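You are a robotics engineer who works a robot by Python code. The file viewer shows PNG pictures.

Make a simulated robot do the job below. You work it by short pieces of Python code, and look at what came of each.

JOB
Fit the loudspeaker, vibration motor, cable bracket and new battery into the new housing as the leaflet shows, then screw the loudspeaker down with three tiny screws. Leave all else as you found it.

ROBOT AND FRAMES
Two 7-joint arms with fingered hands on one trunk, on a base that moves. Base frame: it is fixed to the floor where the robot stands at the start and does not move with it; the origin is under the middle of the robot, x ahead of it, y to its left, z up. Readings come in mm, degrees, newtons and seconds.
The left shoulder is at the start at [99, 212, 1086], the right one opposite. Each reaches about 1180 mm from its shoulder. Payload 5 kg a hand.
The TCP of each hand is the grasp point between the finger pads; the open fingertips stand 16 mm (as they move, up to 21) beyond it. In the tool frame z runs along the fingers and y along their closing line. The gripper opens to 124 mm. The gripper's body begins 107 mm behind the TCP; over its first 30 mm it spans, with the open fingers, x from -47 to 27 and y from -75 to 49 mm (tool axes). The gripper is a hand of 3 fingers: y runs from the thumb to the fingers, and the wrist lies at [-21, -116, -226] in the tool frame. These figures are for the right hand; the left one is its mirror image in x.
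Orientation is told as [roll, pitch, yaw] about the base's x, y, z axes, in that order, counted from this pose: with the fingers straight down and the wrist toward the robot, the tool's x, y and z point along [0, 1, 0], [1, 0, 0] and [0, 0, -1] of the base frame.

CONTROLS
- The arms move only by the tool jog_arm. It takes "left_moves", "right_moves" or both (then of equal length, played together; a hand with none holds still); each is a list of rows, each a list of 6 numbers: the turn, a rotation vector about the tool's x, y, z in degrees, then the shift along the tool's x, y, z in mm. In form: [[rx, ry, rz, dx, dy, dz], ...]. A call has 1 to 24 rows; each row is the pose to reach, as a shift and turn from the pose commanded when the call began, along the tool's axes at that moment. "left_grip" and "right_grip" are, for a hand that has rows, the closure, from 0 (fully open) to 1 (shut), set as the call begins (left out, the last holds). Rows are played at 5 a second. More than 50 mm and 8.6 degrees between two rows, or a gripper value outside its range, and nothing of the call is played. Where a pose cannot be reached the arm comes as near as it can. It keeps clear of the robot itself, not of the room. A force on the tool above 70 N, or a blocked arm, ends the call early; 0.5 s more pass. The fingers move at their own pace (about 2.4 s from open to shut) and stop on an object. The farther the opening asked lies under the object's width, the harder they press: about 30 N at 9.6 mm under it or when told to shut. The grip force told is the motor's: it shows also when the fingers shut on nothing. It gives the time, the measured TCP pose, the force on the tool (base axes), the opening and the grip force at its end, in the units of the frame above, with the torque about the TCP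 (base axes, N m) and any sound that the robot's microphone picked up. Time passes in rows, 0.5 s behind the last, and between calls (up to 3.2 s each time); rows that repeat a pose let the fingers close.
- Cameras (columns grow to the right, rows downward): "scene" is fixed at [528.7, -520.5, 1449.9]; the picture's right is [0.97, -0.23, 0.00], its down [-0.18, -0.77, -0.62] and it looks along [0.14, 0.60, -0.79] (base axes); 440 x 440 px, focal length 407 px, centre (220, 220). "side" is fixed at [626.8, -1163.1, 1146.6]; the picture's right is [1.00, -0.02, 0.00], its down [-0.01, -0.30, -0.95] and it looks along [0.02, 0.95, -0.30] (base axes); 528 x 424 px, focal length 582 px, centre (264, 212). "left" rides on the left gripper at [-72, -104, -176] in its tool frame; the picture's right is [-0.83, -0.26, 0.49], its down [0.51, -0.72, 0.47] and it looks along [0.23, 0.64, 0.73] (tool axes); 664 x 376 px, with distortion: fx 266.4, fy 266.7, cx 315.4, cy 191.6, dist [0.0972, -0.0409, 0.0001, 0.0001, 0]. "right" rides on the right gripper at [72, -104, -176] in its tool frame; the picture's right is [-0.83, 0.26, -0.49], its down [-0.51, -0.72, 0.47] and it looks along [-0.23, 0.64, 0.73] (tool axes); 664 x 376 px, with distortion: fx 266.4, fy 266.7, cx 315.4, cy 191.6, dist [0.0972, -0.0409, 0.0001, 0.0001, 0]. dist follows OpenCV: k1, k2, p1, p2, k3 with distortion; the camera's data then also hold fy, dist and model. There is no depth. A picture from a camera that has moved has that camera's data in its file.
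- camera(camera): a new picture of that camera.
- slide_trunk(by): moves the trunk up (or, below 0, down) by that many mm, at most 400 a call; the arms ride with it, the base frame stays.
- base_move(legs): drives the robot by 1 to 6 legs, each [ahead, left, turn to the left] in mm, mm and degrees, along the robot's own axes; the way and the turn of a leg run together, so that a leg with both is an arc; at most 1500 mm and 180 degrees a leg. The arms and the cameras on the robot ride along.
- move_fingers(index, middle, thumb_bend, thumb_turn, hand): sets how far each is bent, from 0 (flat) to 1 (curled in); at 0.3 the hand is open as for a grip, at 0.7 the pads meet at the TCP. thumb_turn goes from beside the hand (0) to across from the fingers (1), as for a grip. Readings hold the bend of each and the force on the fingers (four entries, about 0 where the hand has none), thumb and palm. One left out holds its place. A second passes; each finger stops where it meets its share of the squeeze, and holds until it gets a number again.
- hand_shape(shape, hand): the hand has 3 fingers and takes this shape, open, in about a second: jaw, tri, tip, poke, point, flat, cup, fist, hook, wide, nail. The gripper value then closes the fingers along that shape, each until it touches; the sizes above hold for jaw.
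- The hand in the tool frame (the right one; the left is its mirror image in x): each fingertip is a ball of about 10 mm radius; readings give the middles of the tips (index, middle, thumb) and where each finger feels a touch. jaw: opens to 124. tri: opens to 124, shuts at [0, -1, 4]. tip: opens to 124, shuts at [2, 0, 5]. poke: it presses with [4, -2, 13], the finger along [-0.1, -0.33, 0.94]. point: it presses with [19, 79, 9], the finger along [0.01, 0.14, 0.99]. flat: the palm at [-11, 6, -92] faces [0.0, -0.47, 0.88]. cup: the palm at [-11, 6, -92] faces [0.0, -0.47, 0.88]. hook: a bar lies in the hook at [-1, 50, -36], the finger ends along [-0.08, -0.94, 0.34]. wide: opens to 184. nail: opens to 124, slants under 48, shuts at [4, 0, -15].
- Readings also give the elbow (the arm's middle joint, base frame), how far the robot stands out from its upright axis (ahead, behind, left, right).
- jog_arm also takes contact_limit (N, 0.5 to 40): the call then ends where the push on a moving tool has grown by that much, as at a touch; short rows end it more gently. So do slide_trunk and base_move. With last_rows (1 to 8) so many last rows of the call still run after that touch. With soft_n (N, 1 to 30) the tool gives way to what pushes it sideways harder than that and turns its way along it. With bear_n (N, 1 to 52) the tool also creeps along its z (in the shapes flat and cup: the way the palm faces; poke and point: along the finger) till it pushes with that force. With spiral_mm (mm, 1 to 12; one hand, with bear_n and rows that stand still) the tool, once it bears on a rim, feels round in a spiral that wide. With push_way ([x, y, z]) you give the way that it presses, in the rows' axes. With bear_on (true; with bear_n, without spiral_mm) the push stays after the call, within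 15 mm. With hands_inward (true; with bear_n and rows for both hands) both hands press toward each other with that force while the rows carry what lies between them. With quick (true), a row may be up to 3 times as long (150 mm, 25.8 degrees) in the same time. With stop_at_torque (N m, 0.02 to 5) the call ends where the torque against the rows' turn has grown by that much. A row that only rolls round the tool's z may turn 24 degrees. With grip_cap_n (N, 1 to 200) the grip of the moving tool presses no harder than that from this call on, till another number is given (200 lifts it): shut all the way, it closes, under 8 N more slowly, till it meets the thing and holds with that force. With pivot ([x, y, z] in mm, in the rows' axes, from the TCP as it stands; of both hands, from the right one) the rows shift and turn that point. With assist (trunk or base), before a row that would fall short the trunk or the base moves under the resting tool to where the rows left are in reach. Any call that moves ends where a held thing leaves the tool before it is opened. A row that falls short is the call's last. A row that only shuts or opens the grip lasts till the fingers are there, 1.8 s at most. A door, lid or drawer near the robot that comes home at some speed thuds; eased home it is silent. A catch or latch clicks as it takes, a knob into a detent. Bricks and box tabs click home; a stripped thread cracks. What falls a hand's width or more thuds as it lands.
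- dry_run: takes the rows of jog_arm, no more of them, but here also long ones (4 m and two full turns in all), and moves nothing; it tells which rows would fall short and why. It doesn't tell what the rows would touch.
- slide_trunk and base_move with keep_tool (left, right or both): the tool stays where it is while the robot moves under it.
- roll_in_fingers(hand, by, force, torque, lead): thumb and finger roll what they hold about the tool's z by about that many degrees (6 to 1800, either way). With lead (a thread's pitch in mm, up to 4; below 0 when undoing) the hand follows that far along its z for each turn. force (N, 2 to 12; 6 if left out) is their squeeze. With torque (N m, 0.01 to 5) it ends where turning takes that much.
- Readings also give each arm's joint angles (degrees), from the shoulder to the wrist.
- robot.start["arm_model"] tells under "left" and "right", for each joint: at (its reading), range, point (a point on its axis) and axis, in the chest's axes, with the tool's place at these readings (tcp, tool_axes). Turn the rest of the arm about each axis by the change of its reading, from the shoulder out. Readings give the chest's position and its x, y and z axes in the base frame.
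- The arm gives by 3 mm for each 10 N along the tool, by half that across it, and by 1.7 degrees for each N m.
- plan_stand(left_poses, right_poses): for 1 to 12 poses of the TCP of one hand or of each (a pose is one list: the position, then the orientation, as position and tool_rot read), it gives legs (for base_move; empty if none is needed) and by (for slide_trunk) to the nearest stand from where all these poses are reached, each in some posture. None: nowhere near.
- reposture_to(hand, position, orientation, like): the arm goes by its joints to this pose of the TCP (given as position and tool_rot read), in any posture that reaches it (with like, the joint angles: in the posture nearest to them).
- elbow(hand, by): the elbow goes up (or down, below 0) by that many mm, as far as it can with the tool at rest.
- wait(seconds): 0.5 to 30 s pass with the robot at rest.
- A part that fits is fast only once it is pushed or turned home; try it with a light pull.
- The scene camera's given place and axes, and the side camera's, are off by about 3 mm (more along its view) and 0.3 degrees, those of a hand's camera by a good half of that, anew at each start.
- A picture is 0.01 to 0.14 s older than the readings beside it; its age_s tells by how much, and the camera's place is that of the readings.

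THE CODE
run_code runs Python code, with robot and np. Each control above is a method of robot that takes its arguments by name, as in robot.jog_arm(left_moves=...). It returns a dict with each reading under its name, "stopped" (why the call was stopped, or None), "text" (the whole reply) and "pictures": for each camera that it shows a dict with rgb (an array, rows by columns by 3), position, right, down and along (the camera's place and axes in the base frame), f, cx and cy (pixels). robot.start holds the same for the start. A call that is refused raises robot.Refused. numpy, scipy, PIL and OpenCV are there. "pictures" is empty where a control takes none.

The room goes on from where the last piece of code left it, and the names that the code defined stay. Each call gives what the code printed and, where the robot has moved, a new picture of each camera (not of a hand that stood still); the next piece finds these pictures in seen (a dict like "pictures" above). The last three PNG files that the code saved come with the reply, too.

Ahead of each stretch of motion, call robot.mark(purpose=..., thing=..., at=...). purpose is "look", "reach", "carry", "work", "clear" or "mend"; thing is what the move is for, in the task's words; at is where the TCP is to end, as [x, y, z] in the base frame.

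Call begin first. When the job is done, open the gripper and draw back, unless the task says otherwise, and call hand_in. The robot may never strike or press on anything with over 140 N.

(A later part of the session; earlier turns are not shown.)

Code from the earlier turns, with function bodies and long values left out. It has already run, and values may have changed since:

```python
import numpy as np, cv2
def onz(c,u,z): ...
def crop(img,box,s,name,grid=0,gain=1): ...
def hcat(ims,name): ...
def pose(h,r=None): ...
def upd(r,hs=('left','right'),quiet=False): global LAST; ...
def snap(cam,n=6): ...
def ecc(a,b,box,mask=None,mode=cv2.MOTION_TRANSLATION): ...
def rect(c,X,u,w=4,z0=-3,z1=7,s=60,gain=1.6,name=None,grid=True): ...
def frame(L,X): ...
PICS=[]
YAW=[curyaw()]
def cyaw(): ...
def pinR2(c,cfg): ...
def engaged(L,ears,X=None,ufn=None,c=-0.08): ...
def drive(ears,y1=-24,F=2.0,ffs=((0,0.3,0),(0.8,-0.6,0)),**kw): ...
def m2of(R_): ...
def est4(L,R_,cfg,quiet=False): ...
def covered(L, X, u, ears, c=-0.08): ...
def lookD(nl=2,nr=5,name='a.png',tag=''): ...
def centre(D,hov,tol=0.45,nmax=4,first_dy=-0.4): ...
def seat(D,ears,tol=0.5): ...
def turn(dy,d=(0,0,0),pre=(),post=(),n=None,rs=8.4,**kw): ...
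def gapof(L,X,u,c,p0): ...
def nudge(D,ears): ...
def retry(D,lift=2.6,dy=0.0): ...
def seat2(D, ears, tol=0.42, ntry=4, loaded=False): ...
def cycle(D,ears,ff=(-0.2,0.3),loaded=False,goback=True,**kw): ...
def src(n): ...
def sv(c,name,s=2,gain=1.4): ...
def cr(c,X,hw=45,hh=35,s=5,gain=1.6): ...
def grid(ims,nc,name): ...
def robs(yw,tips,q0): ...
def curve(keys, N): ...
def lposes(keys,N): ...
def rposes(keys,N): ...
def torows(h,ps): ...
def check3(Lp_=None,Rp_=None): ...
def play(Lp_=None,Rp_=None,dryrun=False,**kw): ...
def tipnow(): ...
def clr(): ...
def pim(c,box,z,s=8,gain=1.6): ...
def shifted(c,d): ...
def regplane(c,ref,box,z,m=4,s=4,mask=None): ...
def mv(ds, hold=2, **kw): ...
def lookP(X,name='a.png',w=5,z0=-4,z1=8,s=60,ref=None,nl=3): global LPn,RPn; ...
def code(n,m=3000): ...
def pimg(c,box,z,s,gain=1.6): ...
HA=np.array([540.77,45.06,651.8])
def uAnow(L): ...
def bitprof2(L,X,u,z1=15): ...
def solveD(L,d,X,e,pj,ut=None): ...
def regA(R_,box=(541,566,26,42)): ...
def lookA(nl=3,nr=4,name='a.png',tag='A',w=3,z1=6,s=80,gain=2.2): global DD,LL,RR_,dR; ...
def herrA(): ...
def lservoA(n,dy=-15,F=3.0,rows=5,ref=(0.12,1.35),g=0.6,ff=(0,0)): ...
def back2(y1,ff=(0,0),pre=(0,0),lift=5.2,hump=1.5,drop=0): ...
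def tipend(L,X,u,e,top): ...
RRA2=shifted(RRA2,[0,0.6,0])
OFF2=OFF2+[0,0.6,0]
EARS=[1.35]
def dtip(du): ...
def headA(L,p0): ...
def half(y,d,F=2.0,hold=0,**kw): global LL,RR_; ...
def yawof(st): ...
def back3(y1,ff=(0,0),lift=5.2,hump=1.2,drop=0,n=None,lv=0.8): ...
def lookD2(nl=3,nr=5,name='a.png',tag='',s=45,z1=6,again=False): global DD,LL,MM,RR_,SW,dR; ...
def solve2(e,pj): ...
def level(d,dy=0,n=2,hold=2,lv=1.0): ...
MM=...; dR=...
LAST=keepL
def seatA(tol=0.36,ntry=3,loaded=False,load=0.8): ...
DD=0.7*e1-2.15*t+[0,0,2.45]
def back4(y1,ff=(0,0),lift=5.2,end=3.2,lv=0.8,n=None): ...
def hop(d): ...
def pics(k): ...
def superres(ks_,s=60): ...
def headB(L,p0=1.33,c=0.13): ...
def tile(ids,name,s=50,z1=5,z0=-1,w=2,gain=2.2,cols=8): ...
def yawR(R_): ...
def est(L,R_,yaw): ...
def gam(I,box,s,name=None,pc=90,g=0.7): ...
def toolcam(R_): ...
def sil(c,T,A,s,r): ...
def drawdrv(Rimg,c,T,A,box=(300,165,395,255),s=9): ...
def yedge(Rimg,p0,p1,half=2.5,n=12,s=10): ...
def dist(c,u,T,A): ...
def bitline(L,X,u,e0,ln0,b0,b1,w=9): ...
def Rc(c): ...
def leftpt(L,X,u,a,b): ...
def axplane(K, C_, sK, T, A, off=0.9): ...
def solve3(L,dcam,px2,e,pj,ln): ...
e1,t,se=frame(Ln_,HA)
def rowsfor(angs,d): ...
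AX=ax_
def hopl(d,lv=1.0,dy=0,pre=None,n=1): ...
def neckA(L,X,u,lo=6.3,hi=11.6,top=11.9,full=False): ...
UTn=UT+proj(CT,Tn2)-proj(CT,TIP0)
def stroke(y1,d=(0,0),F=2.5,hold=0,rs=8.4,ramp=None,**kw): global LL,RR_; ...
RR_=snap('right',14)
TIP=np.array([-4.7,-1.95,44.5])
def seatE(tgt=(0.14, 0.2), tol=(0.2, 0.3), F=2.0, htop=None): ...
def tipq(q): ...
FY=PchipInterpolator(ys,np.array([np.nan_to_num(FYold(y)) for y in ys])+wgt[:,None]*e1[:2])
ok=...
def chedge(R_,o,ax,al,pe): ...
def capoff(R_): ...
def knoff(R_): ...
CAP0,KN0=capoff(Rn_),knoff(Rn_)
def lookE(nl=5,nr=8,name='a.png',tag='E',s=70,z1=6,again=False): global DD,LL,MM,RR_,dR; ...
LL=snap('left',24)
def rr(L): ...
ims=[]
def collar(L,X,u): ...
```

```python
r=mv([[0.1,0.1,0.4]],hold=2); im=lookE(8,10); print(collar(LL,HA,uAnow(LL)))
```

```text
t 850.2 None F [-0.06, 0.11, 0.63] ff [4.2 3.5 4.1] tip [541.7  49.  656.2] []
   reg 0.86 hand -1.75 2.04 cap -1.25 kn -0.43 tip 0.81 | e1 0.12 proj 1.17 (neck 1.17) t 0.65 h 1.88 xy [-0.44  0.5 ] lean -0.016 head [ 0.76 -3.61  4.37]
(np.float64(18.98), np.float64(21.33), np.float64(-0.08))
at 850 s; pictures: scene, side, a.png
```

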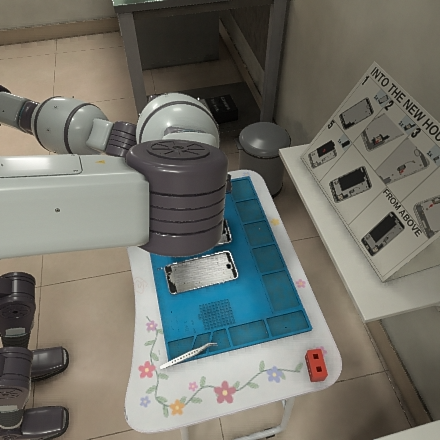

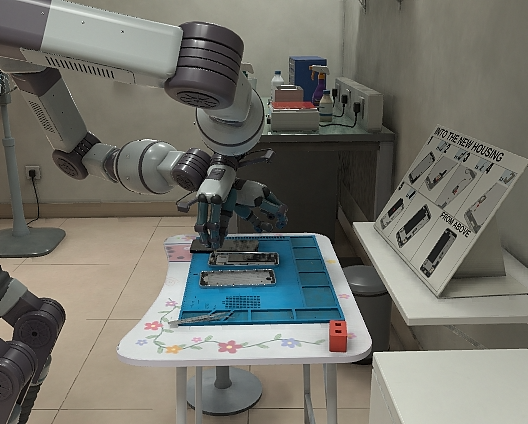

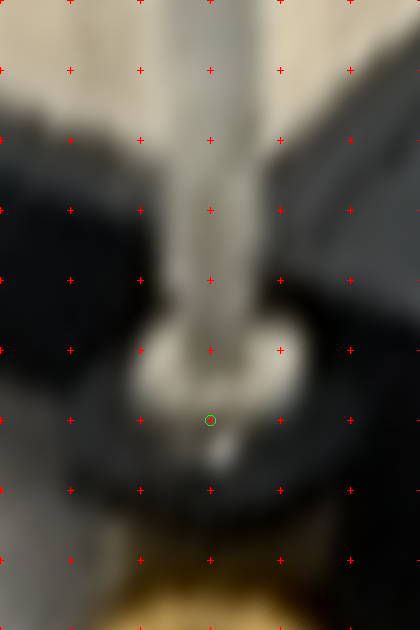

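```python
r=mv([[0,0,-0.7]],hold=0)
EARS[0]=0.7; ok,ims,hd=stroke(66,d=0.7*e1-0.8*t,ramp=8)
if ok: EARS[0]=0.65; ok,im2,hd=stroke(-24,d=-0.6*e1); ims+=im2
hcat(ims,'a.png')
```

```text
t 850.5 None F [0.3, 0.0, 0.6] ff [4.2 3.4 4.1] tip [541.7  49.  656.3] []
t 855.5 yaw 66.2 None F [-0.2, -2.7, 3.6] ff [4.6 4.5 5.8] tip [540.7  49.1 655.1] []
Traceback (most recent call last):
  File "code544", line 2, in <module>
    EARS[0]=0.7; ok,ims,hd=stroke(66,d=0.7*e1-0.8*t,ramp=8)
                           ~~~~~~^^^^^^^^^^^^^^^^^^^^^^^^^^
  File "code509", line 10, in stroke
    print('    head',hd,'bit e1 %.2f proj %.2f collar %.2f lean %.3f (hand %.3f) cap %.2f'%(e,pj,collar(LL,HA,u),ln,-(R@AX)@e1,capoff(RR_)-CAP0),r['right_ft_torque'],r['right_width'],r['right_fingertips'][1])
                        ~~~~~~~~~~~~~~~~~~~~~~~~~~~~~~~~~~~~~~~~~~~~~~~~~~~~~~~~~~~~~~~~~~^~~~~~~~~~~~~~~~~~~~~~~~~~~~~~~~~~~~~~~~~~~~~~~~~~~~~~
TypeError: must be real number, not tuple
at 856 s; pictures: scene, right, side
```

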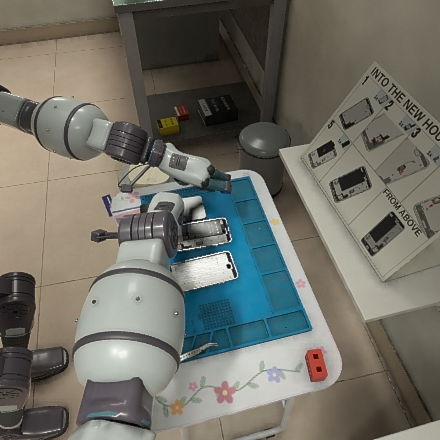

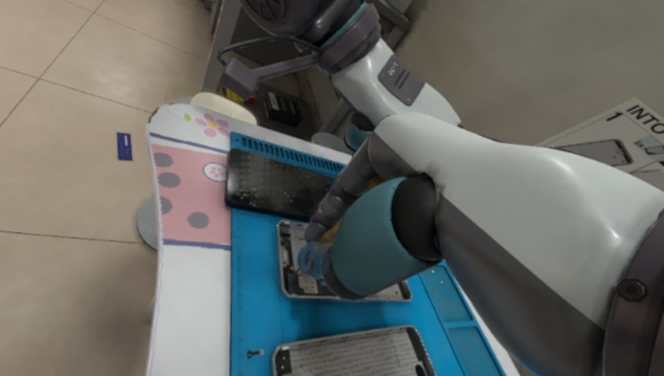

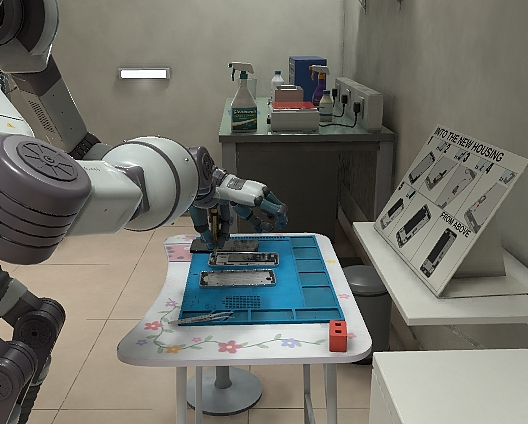

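```python
def state():
    global LL,RR_
    p,R=pose('right'); LL=snap('left',6); RR_=snap('right',4); u=uAnow(LL); e,pj,ln=neckA(LL,HA,u); hd=headB(LL,EARS[0]); PICS.append((LAST['t'],'stroke',LL,RR_,None,None)); r=LAST
    print('    head',hd,'bit e1 %.2f proj %.2f collar %.2f lean %.3f (hand %.3f) cap %.2f'%(e,pj,collar(LL,HA,u)[1],ln,-(R@AX)@e1,capoff(RR_)-CAP0),r['right_ft_torque'],r['right_width'],r['right_finger forces'],r['right_fingertips'][1],u.round(2))
    ok=abs(e-0.13)<0.35 and -0.7<pj-hd[0]<0.35 and not r['stopped']
    return ok,[rect(LL,HA,u,w=3,z0=-3,z1=5,s=60,gain=2.0),gam(RR_['rgb'],(300,165,395,255),5,pc=92)],hd
def stroke(y1,d=(0,0),F=2.5,hold=0,rs=8.4,ramp=None,**kw):
    p,R0_=pose('right'); y0=cyaw(); dy=y1-y0; n=max(int(np.ceil(abs(dy)/rs)),1); rows=[]; up=-AX
    for k in list(range(1,n+1))+[n]*hold:
        s_=np.r_[FY(y0+dy*k/n)-FY(y0)+np.array(d[:2])*min(k/(ramp or n),1),0]; rows.append([float(x) for x in np.r_[up*dy*k/n,R0_.T@s_]])
    r=robot.jog_arm(right_moves=rows,pivot=[float(x) for x in TIP],bear_n=F,push_way=[float(x) for x in AX],**kw); upd(r,('right',),quiet=True); YAW[0]=y1
    print('t',r['t'],'yaw %.1f'%cyaw(),r['stopped'],'F',r.get('right_mean force') or r['right_wrist_force'],'tip',tipnow().round(1),[l for l in r['text'].split('\n') if 'sound' in l or 'heard' in l or 'short' in l])
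    return state()
ok,ims,hd=state(); hcat(ims,'a.png'); print(LAST['text'][LAST['text'].find('right_position'):][:700]); sv(LL,'b.png'); crop(snap('side',6)['rgb'],(175,170,255,270),8,'c.png',gain=1.6)
```

```text
head [ 0.54 -3.64  4.19] bit e1 -0.01 proj 0.17 collar 20.82 lean -0.031 (hand 0.001) cap 1.59 [-0.06, 0.01, -0.03] 6.6 [4.6, 4.5, 0.1, 0.1, 5.8, 0.1] [-14.9, 8.6, 4.1] [631.09  46.57]
right_position: [535.8, 45.3, 699.5]
right_tool_rot: [2.2, -9.5, 66.0]
right_wrist_force: [-0.2, -2.7, 3.6]
right_ft_torque: [-0.06, 0.01, -0.03]
right_width: 6.6
right_grasp_force: 7.3
right_shape: fingers
right_bend: [0.66, 0.7, 0.72, 1.0]
right_finger forces: [4.6, 4.5, 0.1, 0.1, 5.8, 0.1]
right_fingertips: [[2.8, 13.4, 4.3], [-14.9, 8.6, 4.1], [1.1, -6.6, 1.8]]
right_touch: [[-1.0, 9.0, 3.6], [-7.6, 7.6, 4.1], [-1.6, 1.7, 2.7]]
right_joint angles: [81.9, 44.6, -85.1, 120.2, 46.0, -38.6, 15.4]
right_elbow: [369.1, -522.1, 964.8]
right joints allow a turn about the tool's z of: [140.0, -240.0]
trunk travel left (down, up): [-385.0, 179.0]
robot x, y, heading: [3.0, -4.3, -0.1]
stands out:
at 856 s; pictures: a.png, b.png, c.png
```

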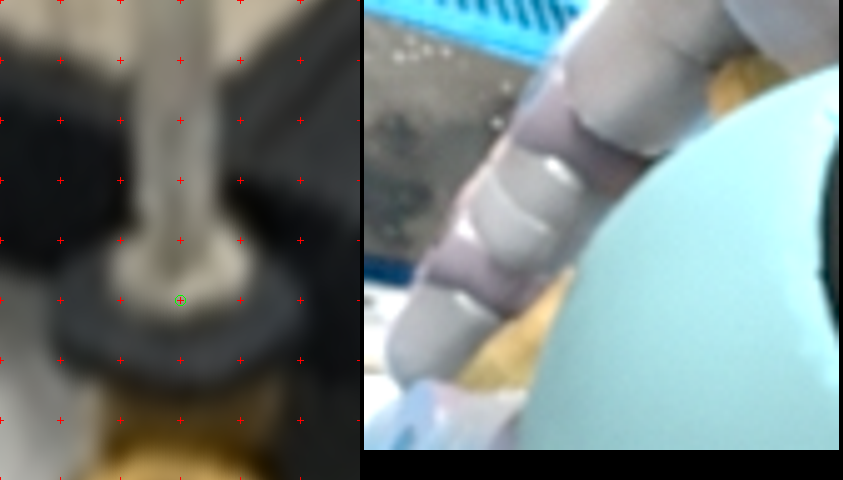

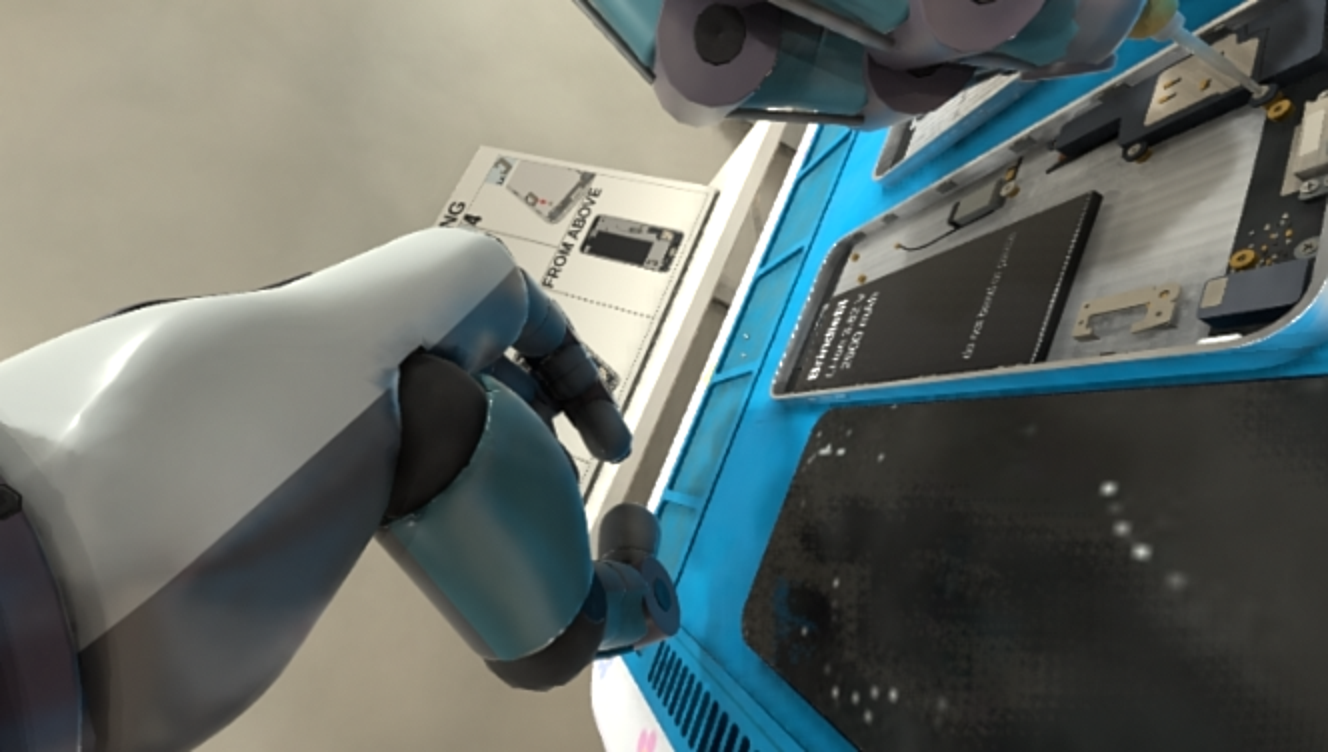

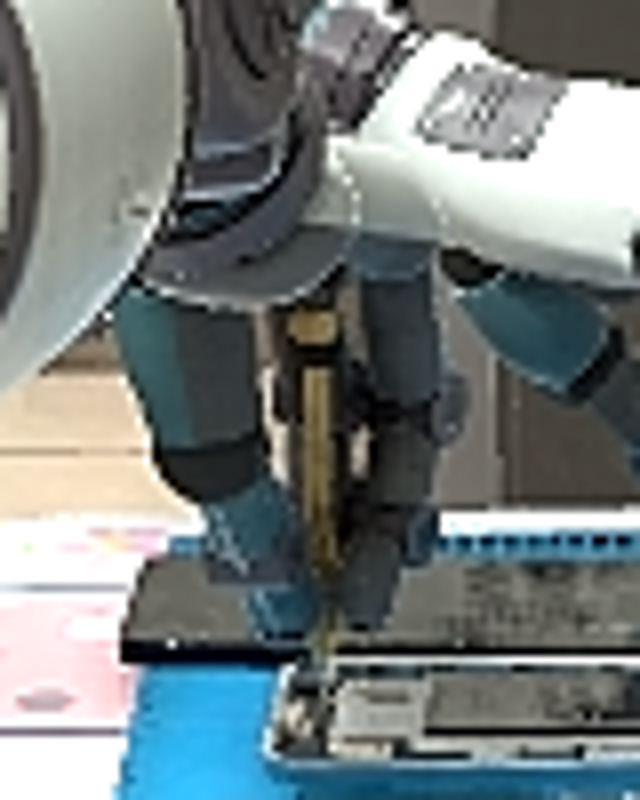

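```python
LL=snap('left',16); Lb=pics(850.2)[2]; L00=PICS[146][2]
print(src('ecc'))
def flow(La,Lb,pts,z=652):
    out=[]
    for (x,y) in pts:
        dd=ecc(La,Lb,(x-9,y-9,x+9,y+9))[0]; a,b=onz(La,np.array([x,y],float),z),onz(La,np.array([x,y])+dd,z); out.append(np.r_[a[:2],(b-a)[:2]])
    return np.array(out)
pts=[(638,51),(567,73),(504,93),(623,123),(565,153),(428,133),(412,165),(495,103)]
for La in (L00,Lb):
    o=flow(La,LL,pts); print(o.round(2)); A=np.zeros((2*len(o),3)); A[0::2,0]=1; A[1::2,1]=1; A[0::2,2]=-(o[:,1]-HA[1]); A[1::2,2]=o[:,0]-HA[0]; k=np.linalg.lstsq(A,o[:,2:].ravel(),rcond=None)[0]; print('shift at A',k[:2].round(2),'rot',np.degrees(k[2]).round(2))
print('static',flow(Lb,LL,[(560,255),(415,225),(440,85)],656).round(2))
hcat([rect(L,HA,uAnow(L),w=3,z0=-5,z1=4,s=55,gain=2.4) for L in (pics(833.1)[2],pics(835.8)[2],pics(840.9)[2],Lb,LL)],'a.png')
```

```text
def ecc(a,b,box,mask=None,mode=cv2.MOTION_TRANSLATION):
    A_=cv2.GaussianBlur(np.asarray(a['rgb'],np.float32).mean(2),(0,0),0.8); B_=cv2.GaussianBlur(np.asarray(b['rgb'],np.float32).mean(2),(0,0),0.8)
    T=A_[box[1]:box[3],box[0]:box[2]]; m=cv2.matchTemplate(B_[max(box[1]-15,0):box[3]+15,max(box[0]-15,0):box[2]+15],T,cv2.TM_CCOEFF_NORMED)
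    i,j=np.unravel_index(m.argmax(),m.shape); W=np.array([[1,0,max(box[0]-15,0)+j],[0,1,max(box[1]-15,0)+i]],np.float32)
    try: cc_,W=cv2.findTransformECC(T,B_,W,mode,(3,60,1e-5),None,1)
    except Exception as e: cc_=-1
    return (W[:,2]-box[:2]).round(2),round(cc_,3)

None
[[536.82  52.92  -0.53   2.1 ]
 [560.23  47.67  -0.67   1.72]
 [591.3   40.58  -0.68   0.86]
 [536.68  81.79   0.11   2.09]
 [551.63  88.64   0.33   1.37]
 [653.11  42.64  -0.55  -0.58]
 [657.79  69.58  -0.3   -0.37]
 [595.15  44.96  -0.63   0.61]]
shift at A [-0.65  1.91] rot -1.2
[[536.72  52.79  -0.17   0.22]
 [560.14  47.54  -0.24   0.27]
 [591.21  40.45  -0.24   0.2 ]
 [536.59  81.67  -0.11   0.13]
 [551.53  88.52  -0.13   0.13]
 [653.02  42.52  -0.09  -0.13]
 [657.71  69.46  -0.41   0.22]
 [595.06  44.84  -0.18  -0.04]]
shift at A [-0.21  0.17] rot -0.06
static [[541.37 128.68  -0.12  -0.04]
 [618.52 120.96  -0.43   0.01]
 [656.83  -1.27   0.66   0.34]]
at 856 s; pictures: a.png
```

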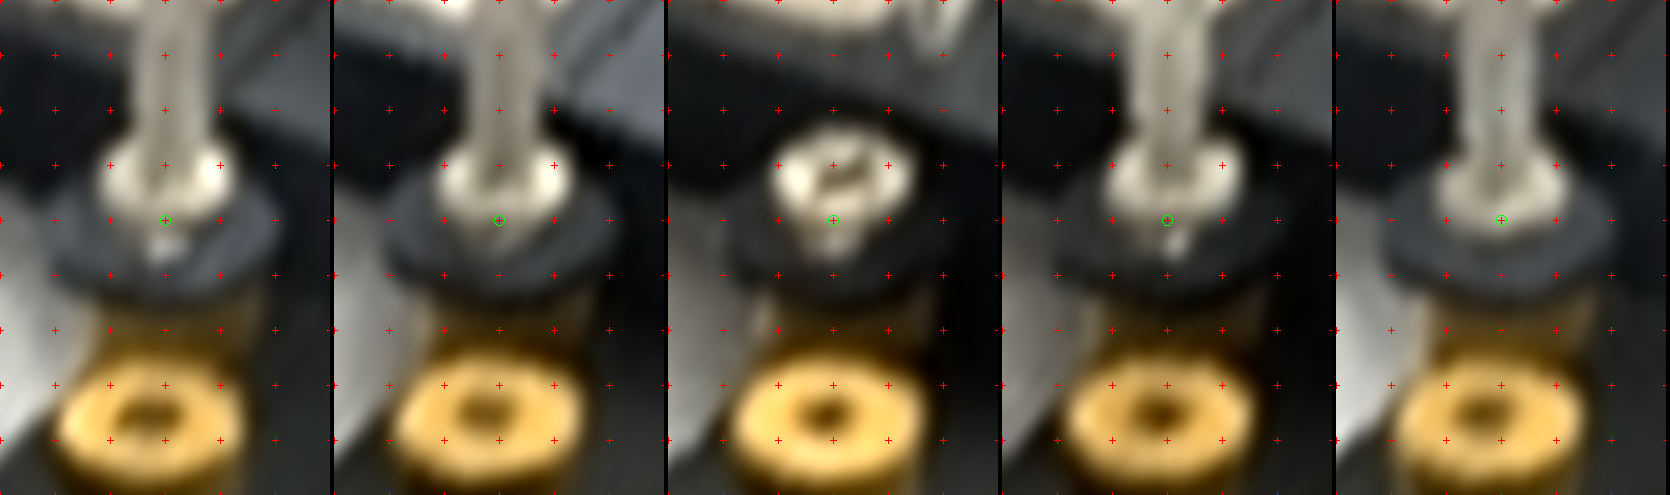

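```python
EARS[0]=0.55; ok,ims,hd=stroke(-24,d=(-0.1,-1.4),ramp=3,hold=2); hcat(ims,'a.png')
```

```text
t 858.4 yaw -24.0 None F [0.06, -0.63, 1.97] tip [540.8  46.3 655.7] []
    head [ 0.6  -3.59  4.18] bit e1 -0.00 proj 1.32 collar 22.08 lean -0.137 (hand 0.000) cap 0.06 [0.02, 0.01, -0.03] 6.6 [4.8, 4.1, 0.1, 0.1, 4.9, 0.0] [-14.9, 8.6, 4.1] [631.07  46.54]
at 858 s; pictures: scene, right, side, a.png
```

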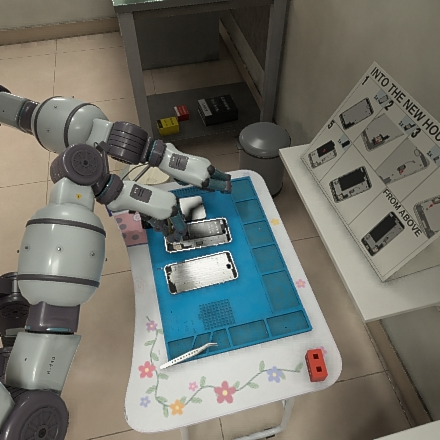

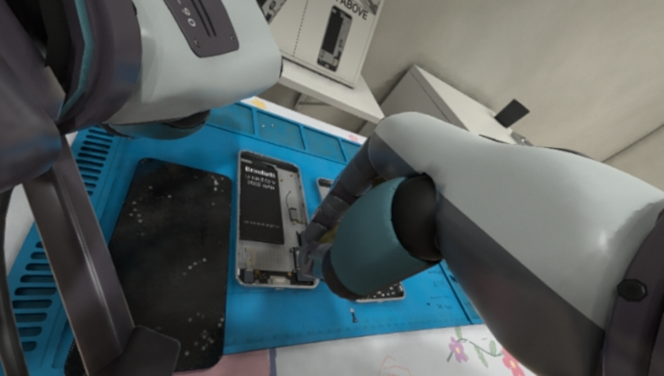

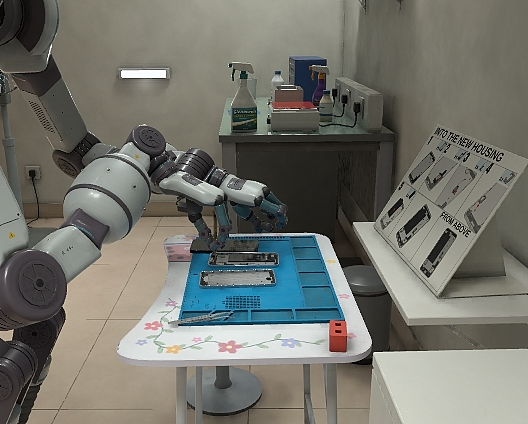

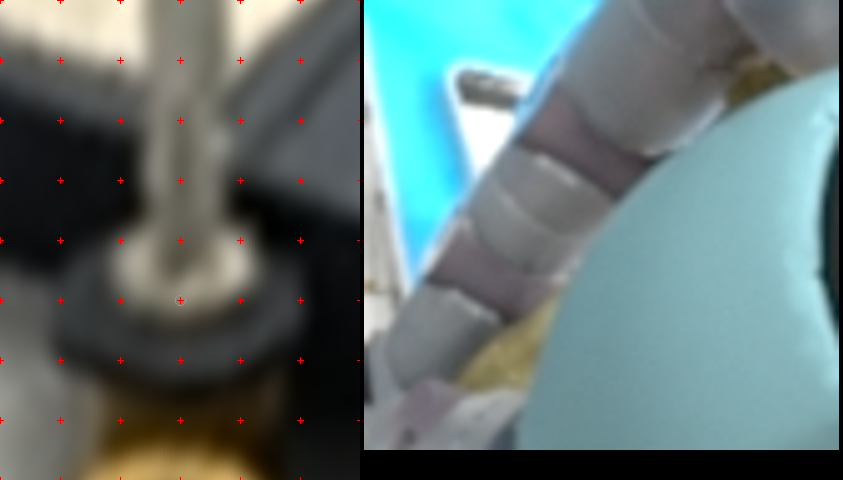

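```python
RRA3,_=regplane(shifted(pics(850.2)[3],OFF2),RRA2,(548,585,26,47),653.2,m=5); N3=onz(RRA3,UTn,HA[2]+1.5)-HA; print(N3@e1,N3@t)
def tipn(c_,k_): k2=0.35*k_-0.18; return k2-(c_-k2)*50/70
T3=[N3@t-tipn(-1.3,-0.33)-0.1]
def lookE(nl=5,nr=8,name='a.png',tag='E',s=70,z1=6,again=False):
    global LL,RR_,DD,dR,MM
    if not again: LL=snap('left',nl); RR_=snap('right',nr)
    u=uAnow(LL); e,pj,ln=neckA(LL,HA,u); pn=pj; e-=0.06
    try: c1,c2,cu=collar(LL,HA,u)
    except Exception: c1=c2=cu=np.nan
    dR,q=regplane(shifted(RR_,OFF2),RRA3,(546,580,26,47),653.2,m=6); c_,k_=capoff(RR_)-CAP0,knoff(RR_)-KN0
    if c1<23.2: pj=2.55+(c1+2.43-25.06-0.144*(c_-0.35)+0.16)/1.12
    e1,t,se=frame(LL,HA); N=onz(dR,UTn,HA[2]+1.5)-HA; tt=N@t-tipn(c_,k_)-T3[0]; DD=e*e1+tt*t+np.array([0,0,(pj+se*tt)/np.sqrt(1-se*se)])
    print('   reg',q,'hand %.2f %.2f cap %.2f kn %.2f collar %.2f %.2f | e1 %.2f end %.2f (neck %.2f) t %.2f h %.2f'%(N@e1,N@t,c_,k_,c1,c2,e,pj,pn,tt,DD[2]),'xy',DD[:2].round(2),'lean %.3f'%ln,'head',headB(LL,EARS[0]))
    PICS.append((LAST['t'],tag,LL,RR_,DD,LAST.get('right_mean force'))); return rect(LL,HA,u,w=4,z0=-2,z1=z1,s=s,gain=1.8,name=name)
for k in (841.7,842.4,843.8,845.2,845.9,848.1,849.5,850.2):
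    LL,RR_=pics(k)[2:4]; print(k,end=''); lookE(again=True,name=None); PICS.pop()
EARS[0]=0.62
r=back4(246.3,ff=(0.2,0.4),lift=4.8,end=7.0); im=lookE(8,12,z1=12,s=55)
```

```text
-1.7514197568470178 2.0442661309780297
841.7   reg 0.94 hand 0.73 1.61 cap -0.73 kn -0.28 collar 20.92 23.36 | e1 0.51 end 1.31 (neck 2.42) t 0.04 h 1.62 xy [-0.46 -0.22] lean 0.008 head [ 0.83 -3.58  4.42]
842.4   reg 0.9 hand -0.25 1.57 cap -0.71 kn -0.06 collar 19.71 22.12 | e1 0.54 end 0.22 (neck 1.32) t -0.12 h 0.19 xy [-0.4  -0.37] lean 0.008 head [ 0.78 -3.59  4.37]
843.8   reg 0.94 hand -1.38 0.92 cap -1.07 kn -0.29 collar 19.84 22.21 | e1 -0.35 end 0.38 (neck 1.72) t -0.89 h -0.15 xy [ 0.75 -0.59] lean 0.005 head [ 0.73 -3.59  4.32]
845.2   reg 0.91 hand -0.97 1.19 cap -1.15 kn -0.27 collar 19.77 22.19 | e1 -0.29 end 0.33 (neck 1.57) t -0.68 h -0.07 xy [ 0.6  -0.44] lean 0.012 head [ 0.75 -3.57  4.33]
845.9   reg 0.95 hand 0.47 1.30 cap -1.10 kn -0.27 collar 19.72 22.06 | e1 0.79 end 0.28 (neck 1.12) t -0.54 h -0.03 xy [-0.41 -0.86] lean 0.031 head [ 0.69 -3.63  4.32]
848.1   reg 0.92 hand -1.04 1.11 cap -0.42 kn -0.24 collar 19.65 22.07 | e1 0.71 end 0.13 (neck 1.32) t -0.26 h -0.02 xy [-0.48 -0.59] lean -0.012 head [ 0.74 -3.6   4.34]
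849.5   reg 0.98 hand -1.80 2.05 cap -1.68 kn -0.19 collar 19.30 21.66 | e1 0.66 end -0.02 (neck 0.97) t -0.24 h -0.19 xy [-0.44 -0.54] lean -0.024 head [ 0.7  -3.6   4.31]
850.2   reg 0.98 hand -1.76 2.05 cap -1.25 kn -0.43 collar 18.98 21.33 | e1 0.12 end -0.36 (neck 1.17) t 0.20 h -0.30 xy [-0.21  0.11] lean -0.016 head [ 0.76 -3.61  4.37]
BACK t 863.4 yaw 246.2 lean [0. 0.] None ff [4.2 3.3 4.1] tip [542.   45.3 660.7] elbow [550.9, -196.4, 1103.4] []
   reg 0.96 hand 2.44 -0.82 cap -0.63 kn -0.13 collar 21.52 24.60 | e1 -0.36 end 1.83 (neck 4.77) t -2.41 h 0.54 xy [ 1.53 -1.9 ] lean 0.006 head [ 0.68 -3.63  4.3 ]
at 863 s; pictures: scene, right, side, a.png
```

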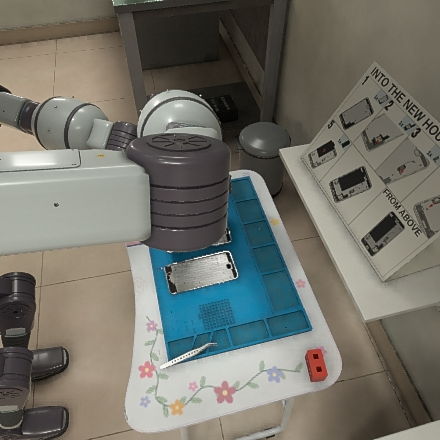

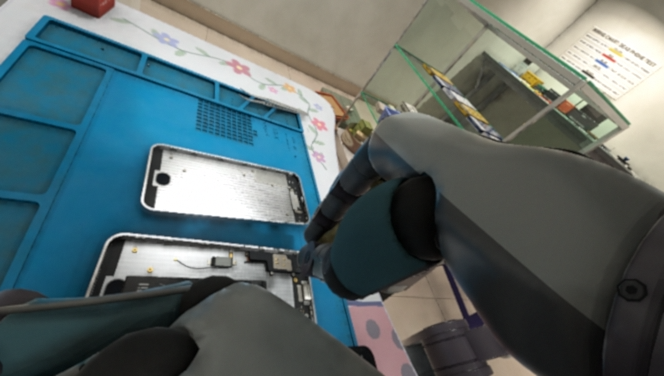

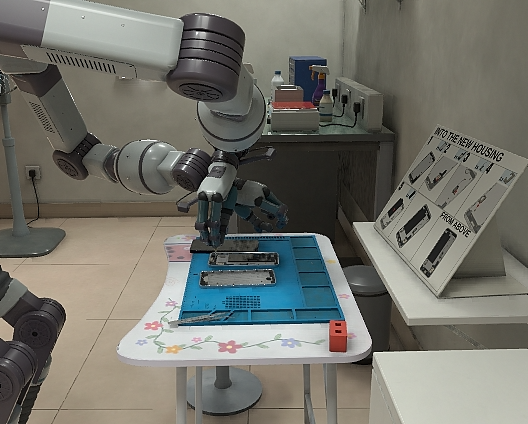

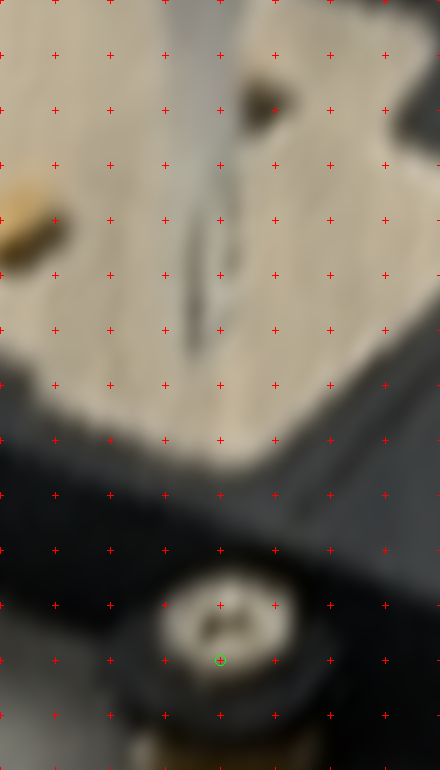

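```python
def lookE(nl=5,nr=8,name='a.png',tag='E',s=70,z1=6,again=False):
    global LL,RR_,DD,dR,MM
    if not again: LL=snap('left',nl); RR_=snap('right',nr)
    u=uAnow(LL); e,pn,ln=neckA(LL,HA,u); e-=0.06
    try: c1,c2,cu=collar(LL,HA,u)
    except Exception: c1=c2=cu=np.nan
    dR,q=regplane(shifted(RR_,OFF2),RRA3,(546,580,26,47),653.2,m=6); c_,k_=capoff(RR_)-CAP0,knoff(RR_)-KN0
    e1,t,se=frame(LL,HA); N=onz(dR,UTn,HA[2]+1.5)-HA; tt=N@t-tipn(c_,k_)-T3[0]; p,R=pose('right')
    h=(c1+2.43-0.144*(c_-0.35)-11*((R@AX)@t)*0.5-21.05+0.43*tt)/1.07; DD=e*e1+tt*t+np.array([0,0,h])
    print('   reg',q,'hand %.2f %.2f cap %.2f kn %.2f collar %.2f %.2f | e1 %.2f (neck %.2f) t %.2f h %.2f end %.2f'%(N@e1,N@t,c_,k_,c1,c2,e,pn,tt,h,0.82*h-0.57*tt),'xy',DD[:2].round(2),'lean %.3f'%ln,'head',headB(LL,EARS[0]))
    PICS.append((LAST['t'],tag,LL,RR_,DD,LAST.get('right_mean force'))); return rect(LL,HA,u,w=3,z0=-2,z1=z1,s=s,gain=1.9,name=name)
c_=0.53*e1+2.35*t+[0,0,-2.6]
r=mv([0.5*c_,c_],hold=2); im=lookE(8,12)
```

```text
t 864.2 None F [0.14, 0.28, -0.51] ff [4.1 3.4 3.9] tip [540.8  47.8 658.1] []
   reg 0.94 hand 1.13 2.19 cap -0.50 kn -0.22 collar 20.72 23.26 | e1 0.19 (neck 1.82) t 0.75 h 2.37 end 1.51 xy [-0.55  0.55] lean 0.018 head [ 0.69 -3.61  4.3 ]
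at 864 s; pictures: scene, side, a.png
```

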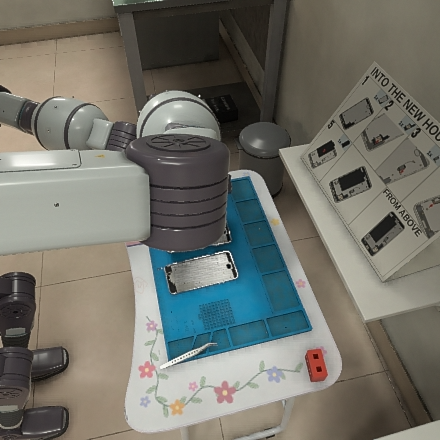

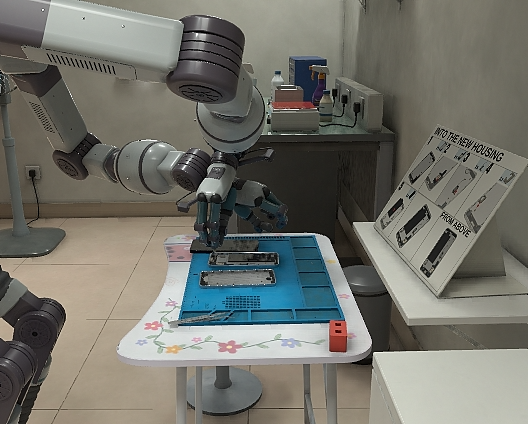

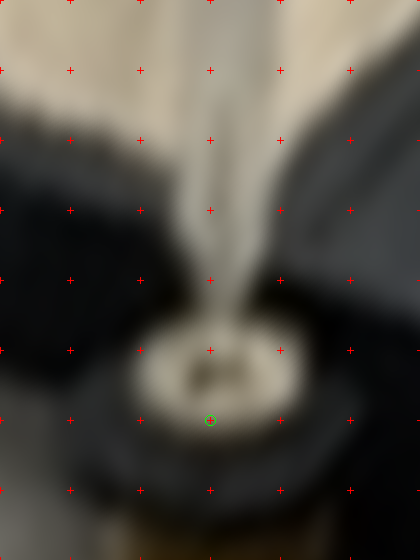

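```python
c_=-0.55*t-0.03*e1+[0,0,-1.25]
r=mv([c_],hold=2); im=lookE(8,12)
```

```text
t 864.9 None F [0.0, 0.08, -0.31] ff [4.1 3.3 4. ] tip [539.8  48.1 656.6] []
   reg 0.93 hand 0.43 2.47 cap -0.69 kn -0.13 collar 19.60 22.06 | e1 0.39 (neck 1.47) t 0.85 h 1.39 end 0.65 xy [-0.77  0.53] lean 0.010 head [ 0.61 -3.59  4.2 ]
at 865 s; pictures: scene, side, a.png
```

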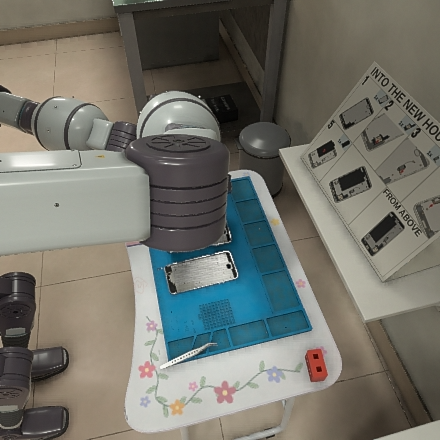

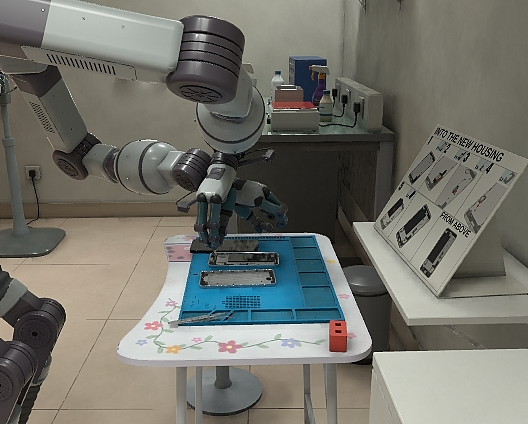

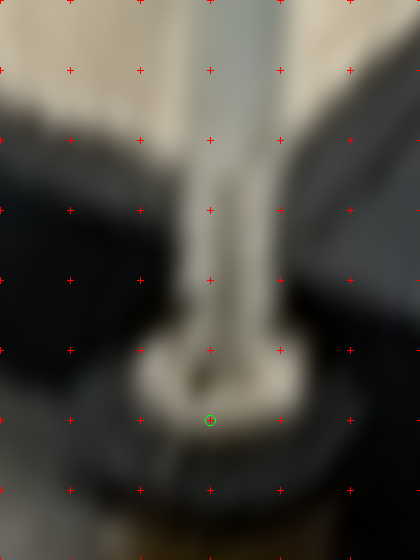

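```python
r=mv([[0.35,-0.3,-0.35]],hold=2); im=lookE(8,12)
```

```text
t 865.6 None F [-0.09, 0.15, -0.36] ff [4.  3.3 4. ] tip [540.4  46.9 657.4] []
   reg 0.93 hand 0.26 1.07 cap -0.54 kn -0.14 collar 20.25 22.79 | e1 0.28 (neck 1.62) t -0.44 h 1.45 end 1.45 xy [-0.02 -0.53] lean 0.013 head [ 0.67 -3.6   4.27]
at 866 s; pictures: scene, side, a.png
```

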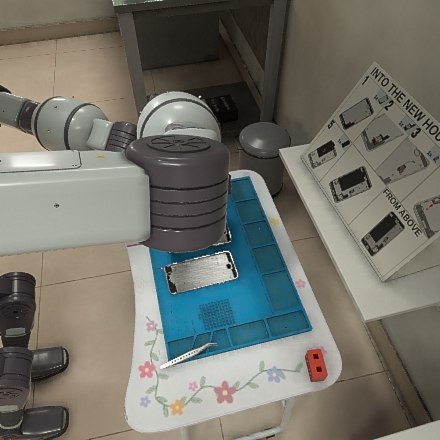

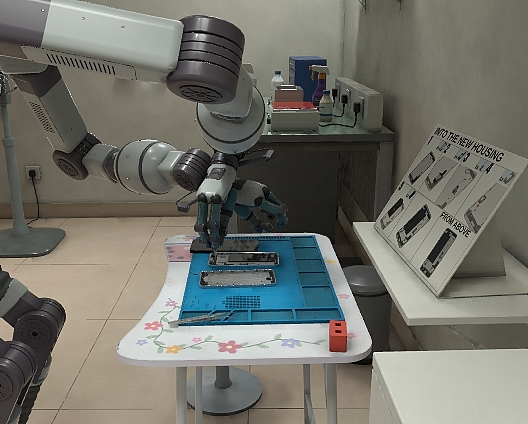

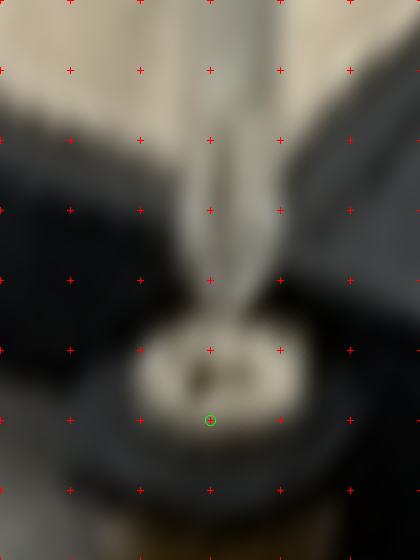

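```python
r=mv([[-0.1,0.3,-0.3]],hold=2); im=lookE(8,12)
```

```text
t 866.3 None F [0.23, -0.06, -0.3] ff [4.2 3.3 4. ] tip [540.   48.2 655.8] []
   reg 0.94 hand 0.22 2.48 cap -0.52 kn -0.15 collar 19.43 21.90 | e1 0.31 (neck 0.87) t 0.99 h 1.26 end 0.47 xy [-0.77  0.7 ] lean 0.012 head [ 0.6  -3.6   4.21]
at 866 s; pictures: scene, side, a.png
```

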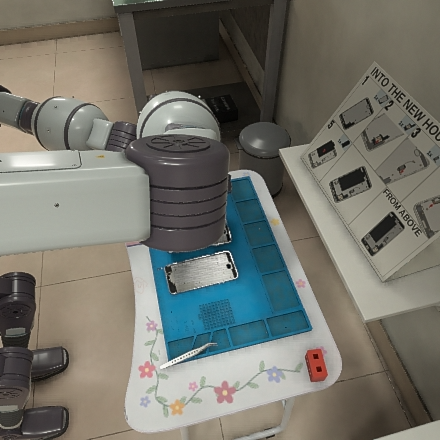

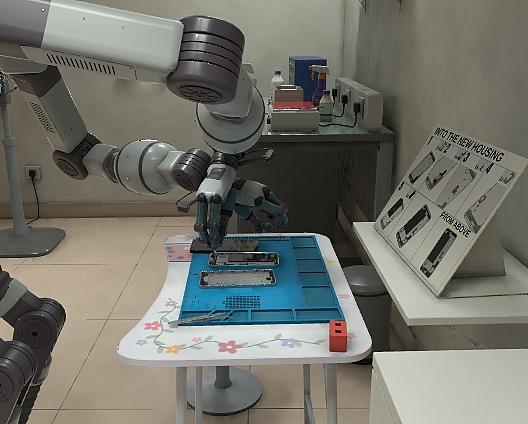

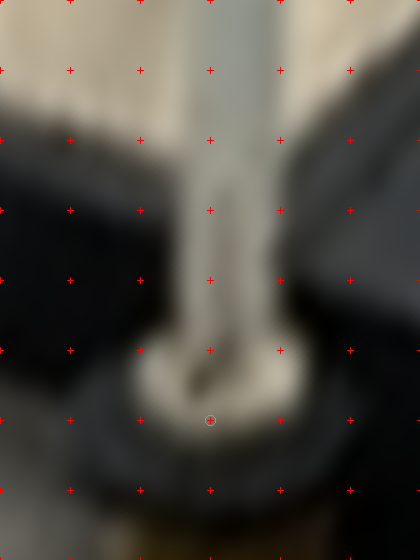

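```python
g_=np.array([-0.02,0.14,-0.4]); a_=np.array([0.35,-0.3,-0.35])
r=mv([g_-2*a_,g_-a_,g_],hold=2); im=lookE(8,12)
```

```text
t 867.4 None F [0.04, 0.17, 0.79] ff [4.3 3.4 4. ] tip [540.4  48.6 655.9] []
   reg 0.94 hand -0.37 2.47 cap -0.74 kn -0.11 collar 18.94 21.36 | e1 0.24 (neck 0.77) t 0.80 h 0.76 end 0.16 xy [-0.61  0.57] lean 0.017 head [ 0.56 -3.61  4.17]
at 867 s; pictures: scene, side, a.png
```

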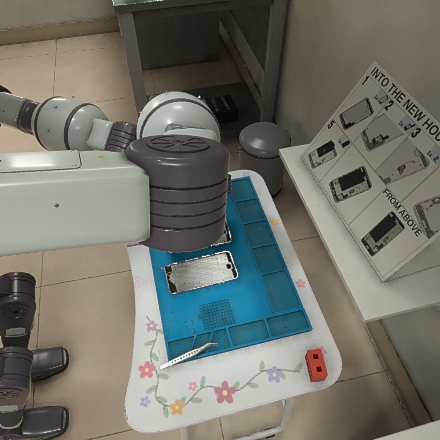

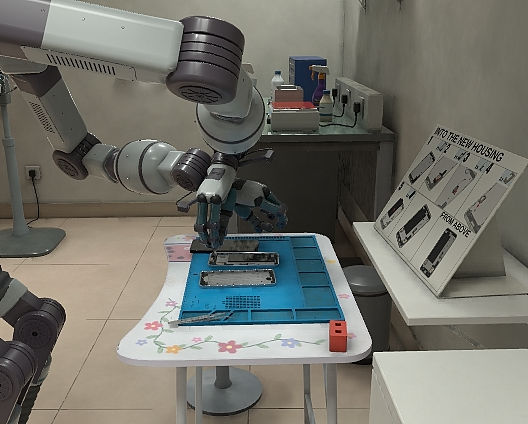

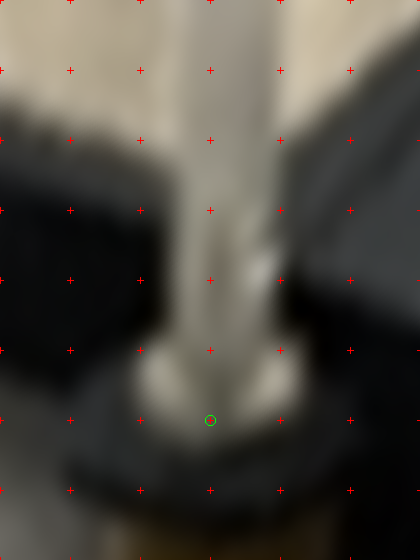

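```python
r=mv([[0.45,-0.75,-0.05]],hold=2); im=lookE(8,12)
```

```text
t 868.1 None F [-0.18, 0.14, 0.33] ff [4.1 3.4 4.1] tip [541.1  46.8 655.9] []
   reg 0.95 hand -0.36 1.16 cap 1.32 kn 0.12 collar 19.37 21.96 | e1 0.27 (neck 1.02) t 0.82 h 0.89 end 0.26 xy [-0.65  0.57] lean 0.011 head [ 0.61 -3.6   4.21]
at 868 s; pictures: scene, side, a.png
```

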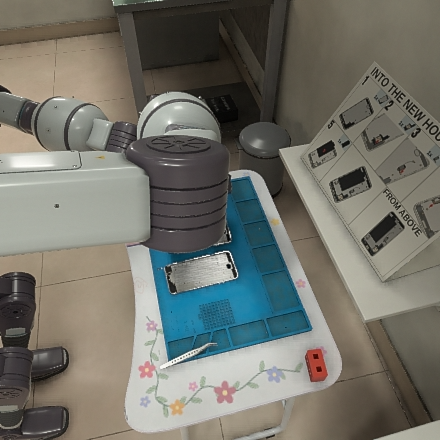

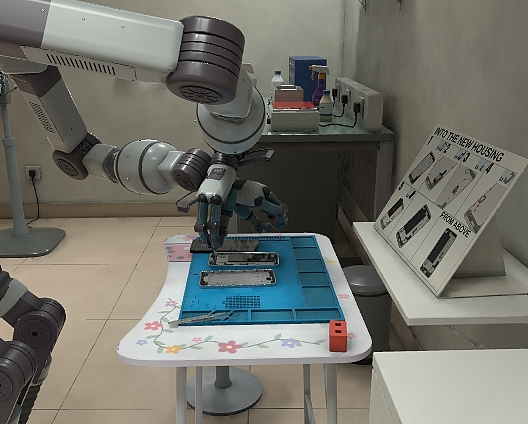

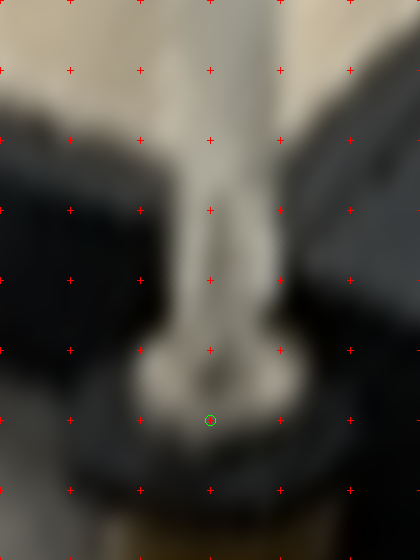

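```python
r=mv([[0.25,-0.4,0.1]],hold=2); im=lookE(8,12)
```

```text
t 868.8 None F [0.07, 0.07, 0.01] ff [4.1 3.5 4. ] tip [541.   46.8 655.9] []
   reg 0.95 hand -0.27 1.13 cap 1.18 kn 0.13 collar 19.39 21.95 | e1 0.23 (neck 0.77) t 0.68 h 0.87 end 0.33 xy [-0.54  0.47] lean 0.013 head [ 0.59 -3.58  4.17]
at 869 s; pictures: scene, side, a.png
```

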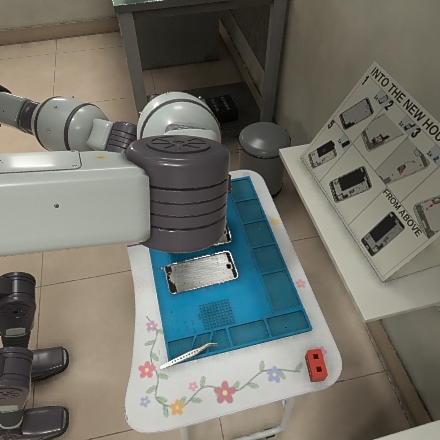

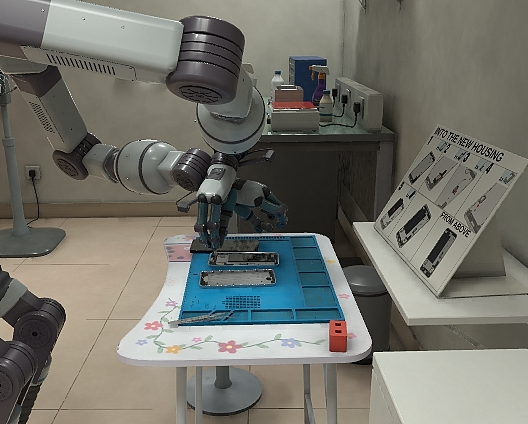

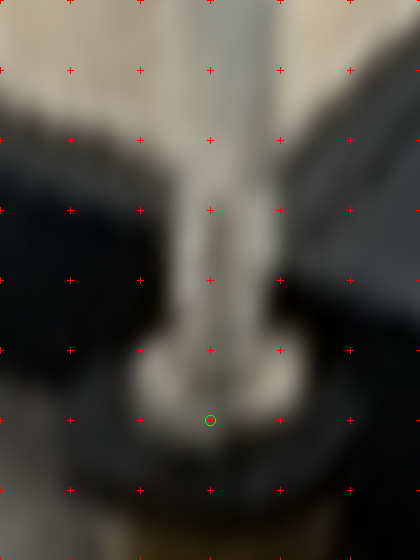

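```python
r=mv([[0.2,-0.3,-0.1]],hold=2); im=lookE(8,12)
```

```text
t 869.5 None F [0.01, 0.33, 0.32] ff [4.2 3.5 4.2] tip [541.1  46.8 655.9] []
   reg 0.95 hand -0.31 1.13 cap 1.17 kn 0.22 collar 19.41 21.95 | e1 0.24 (neck 1.02) t 0.62 h 0.87 end 0.36 xy [-0.52  0.41] lean 0.013 head [ 0.61 -3.59  4.2 ]
at 870 s; pictures: scene, side, a.png
```

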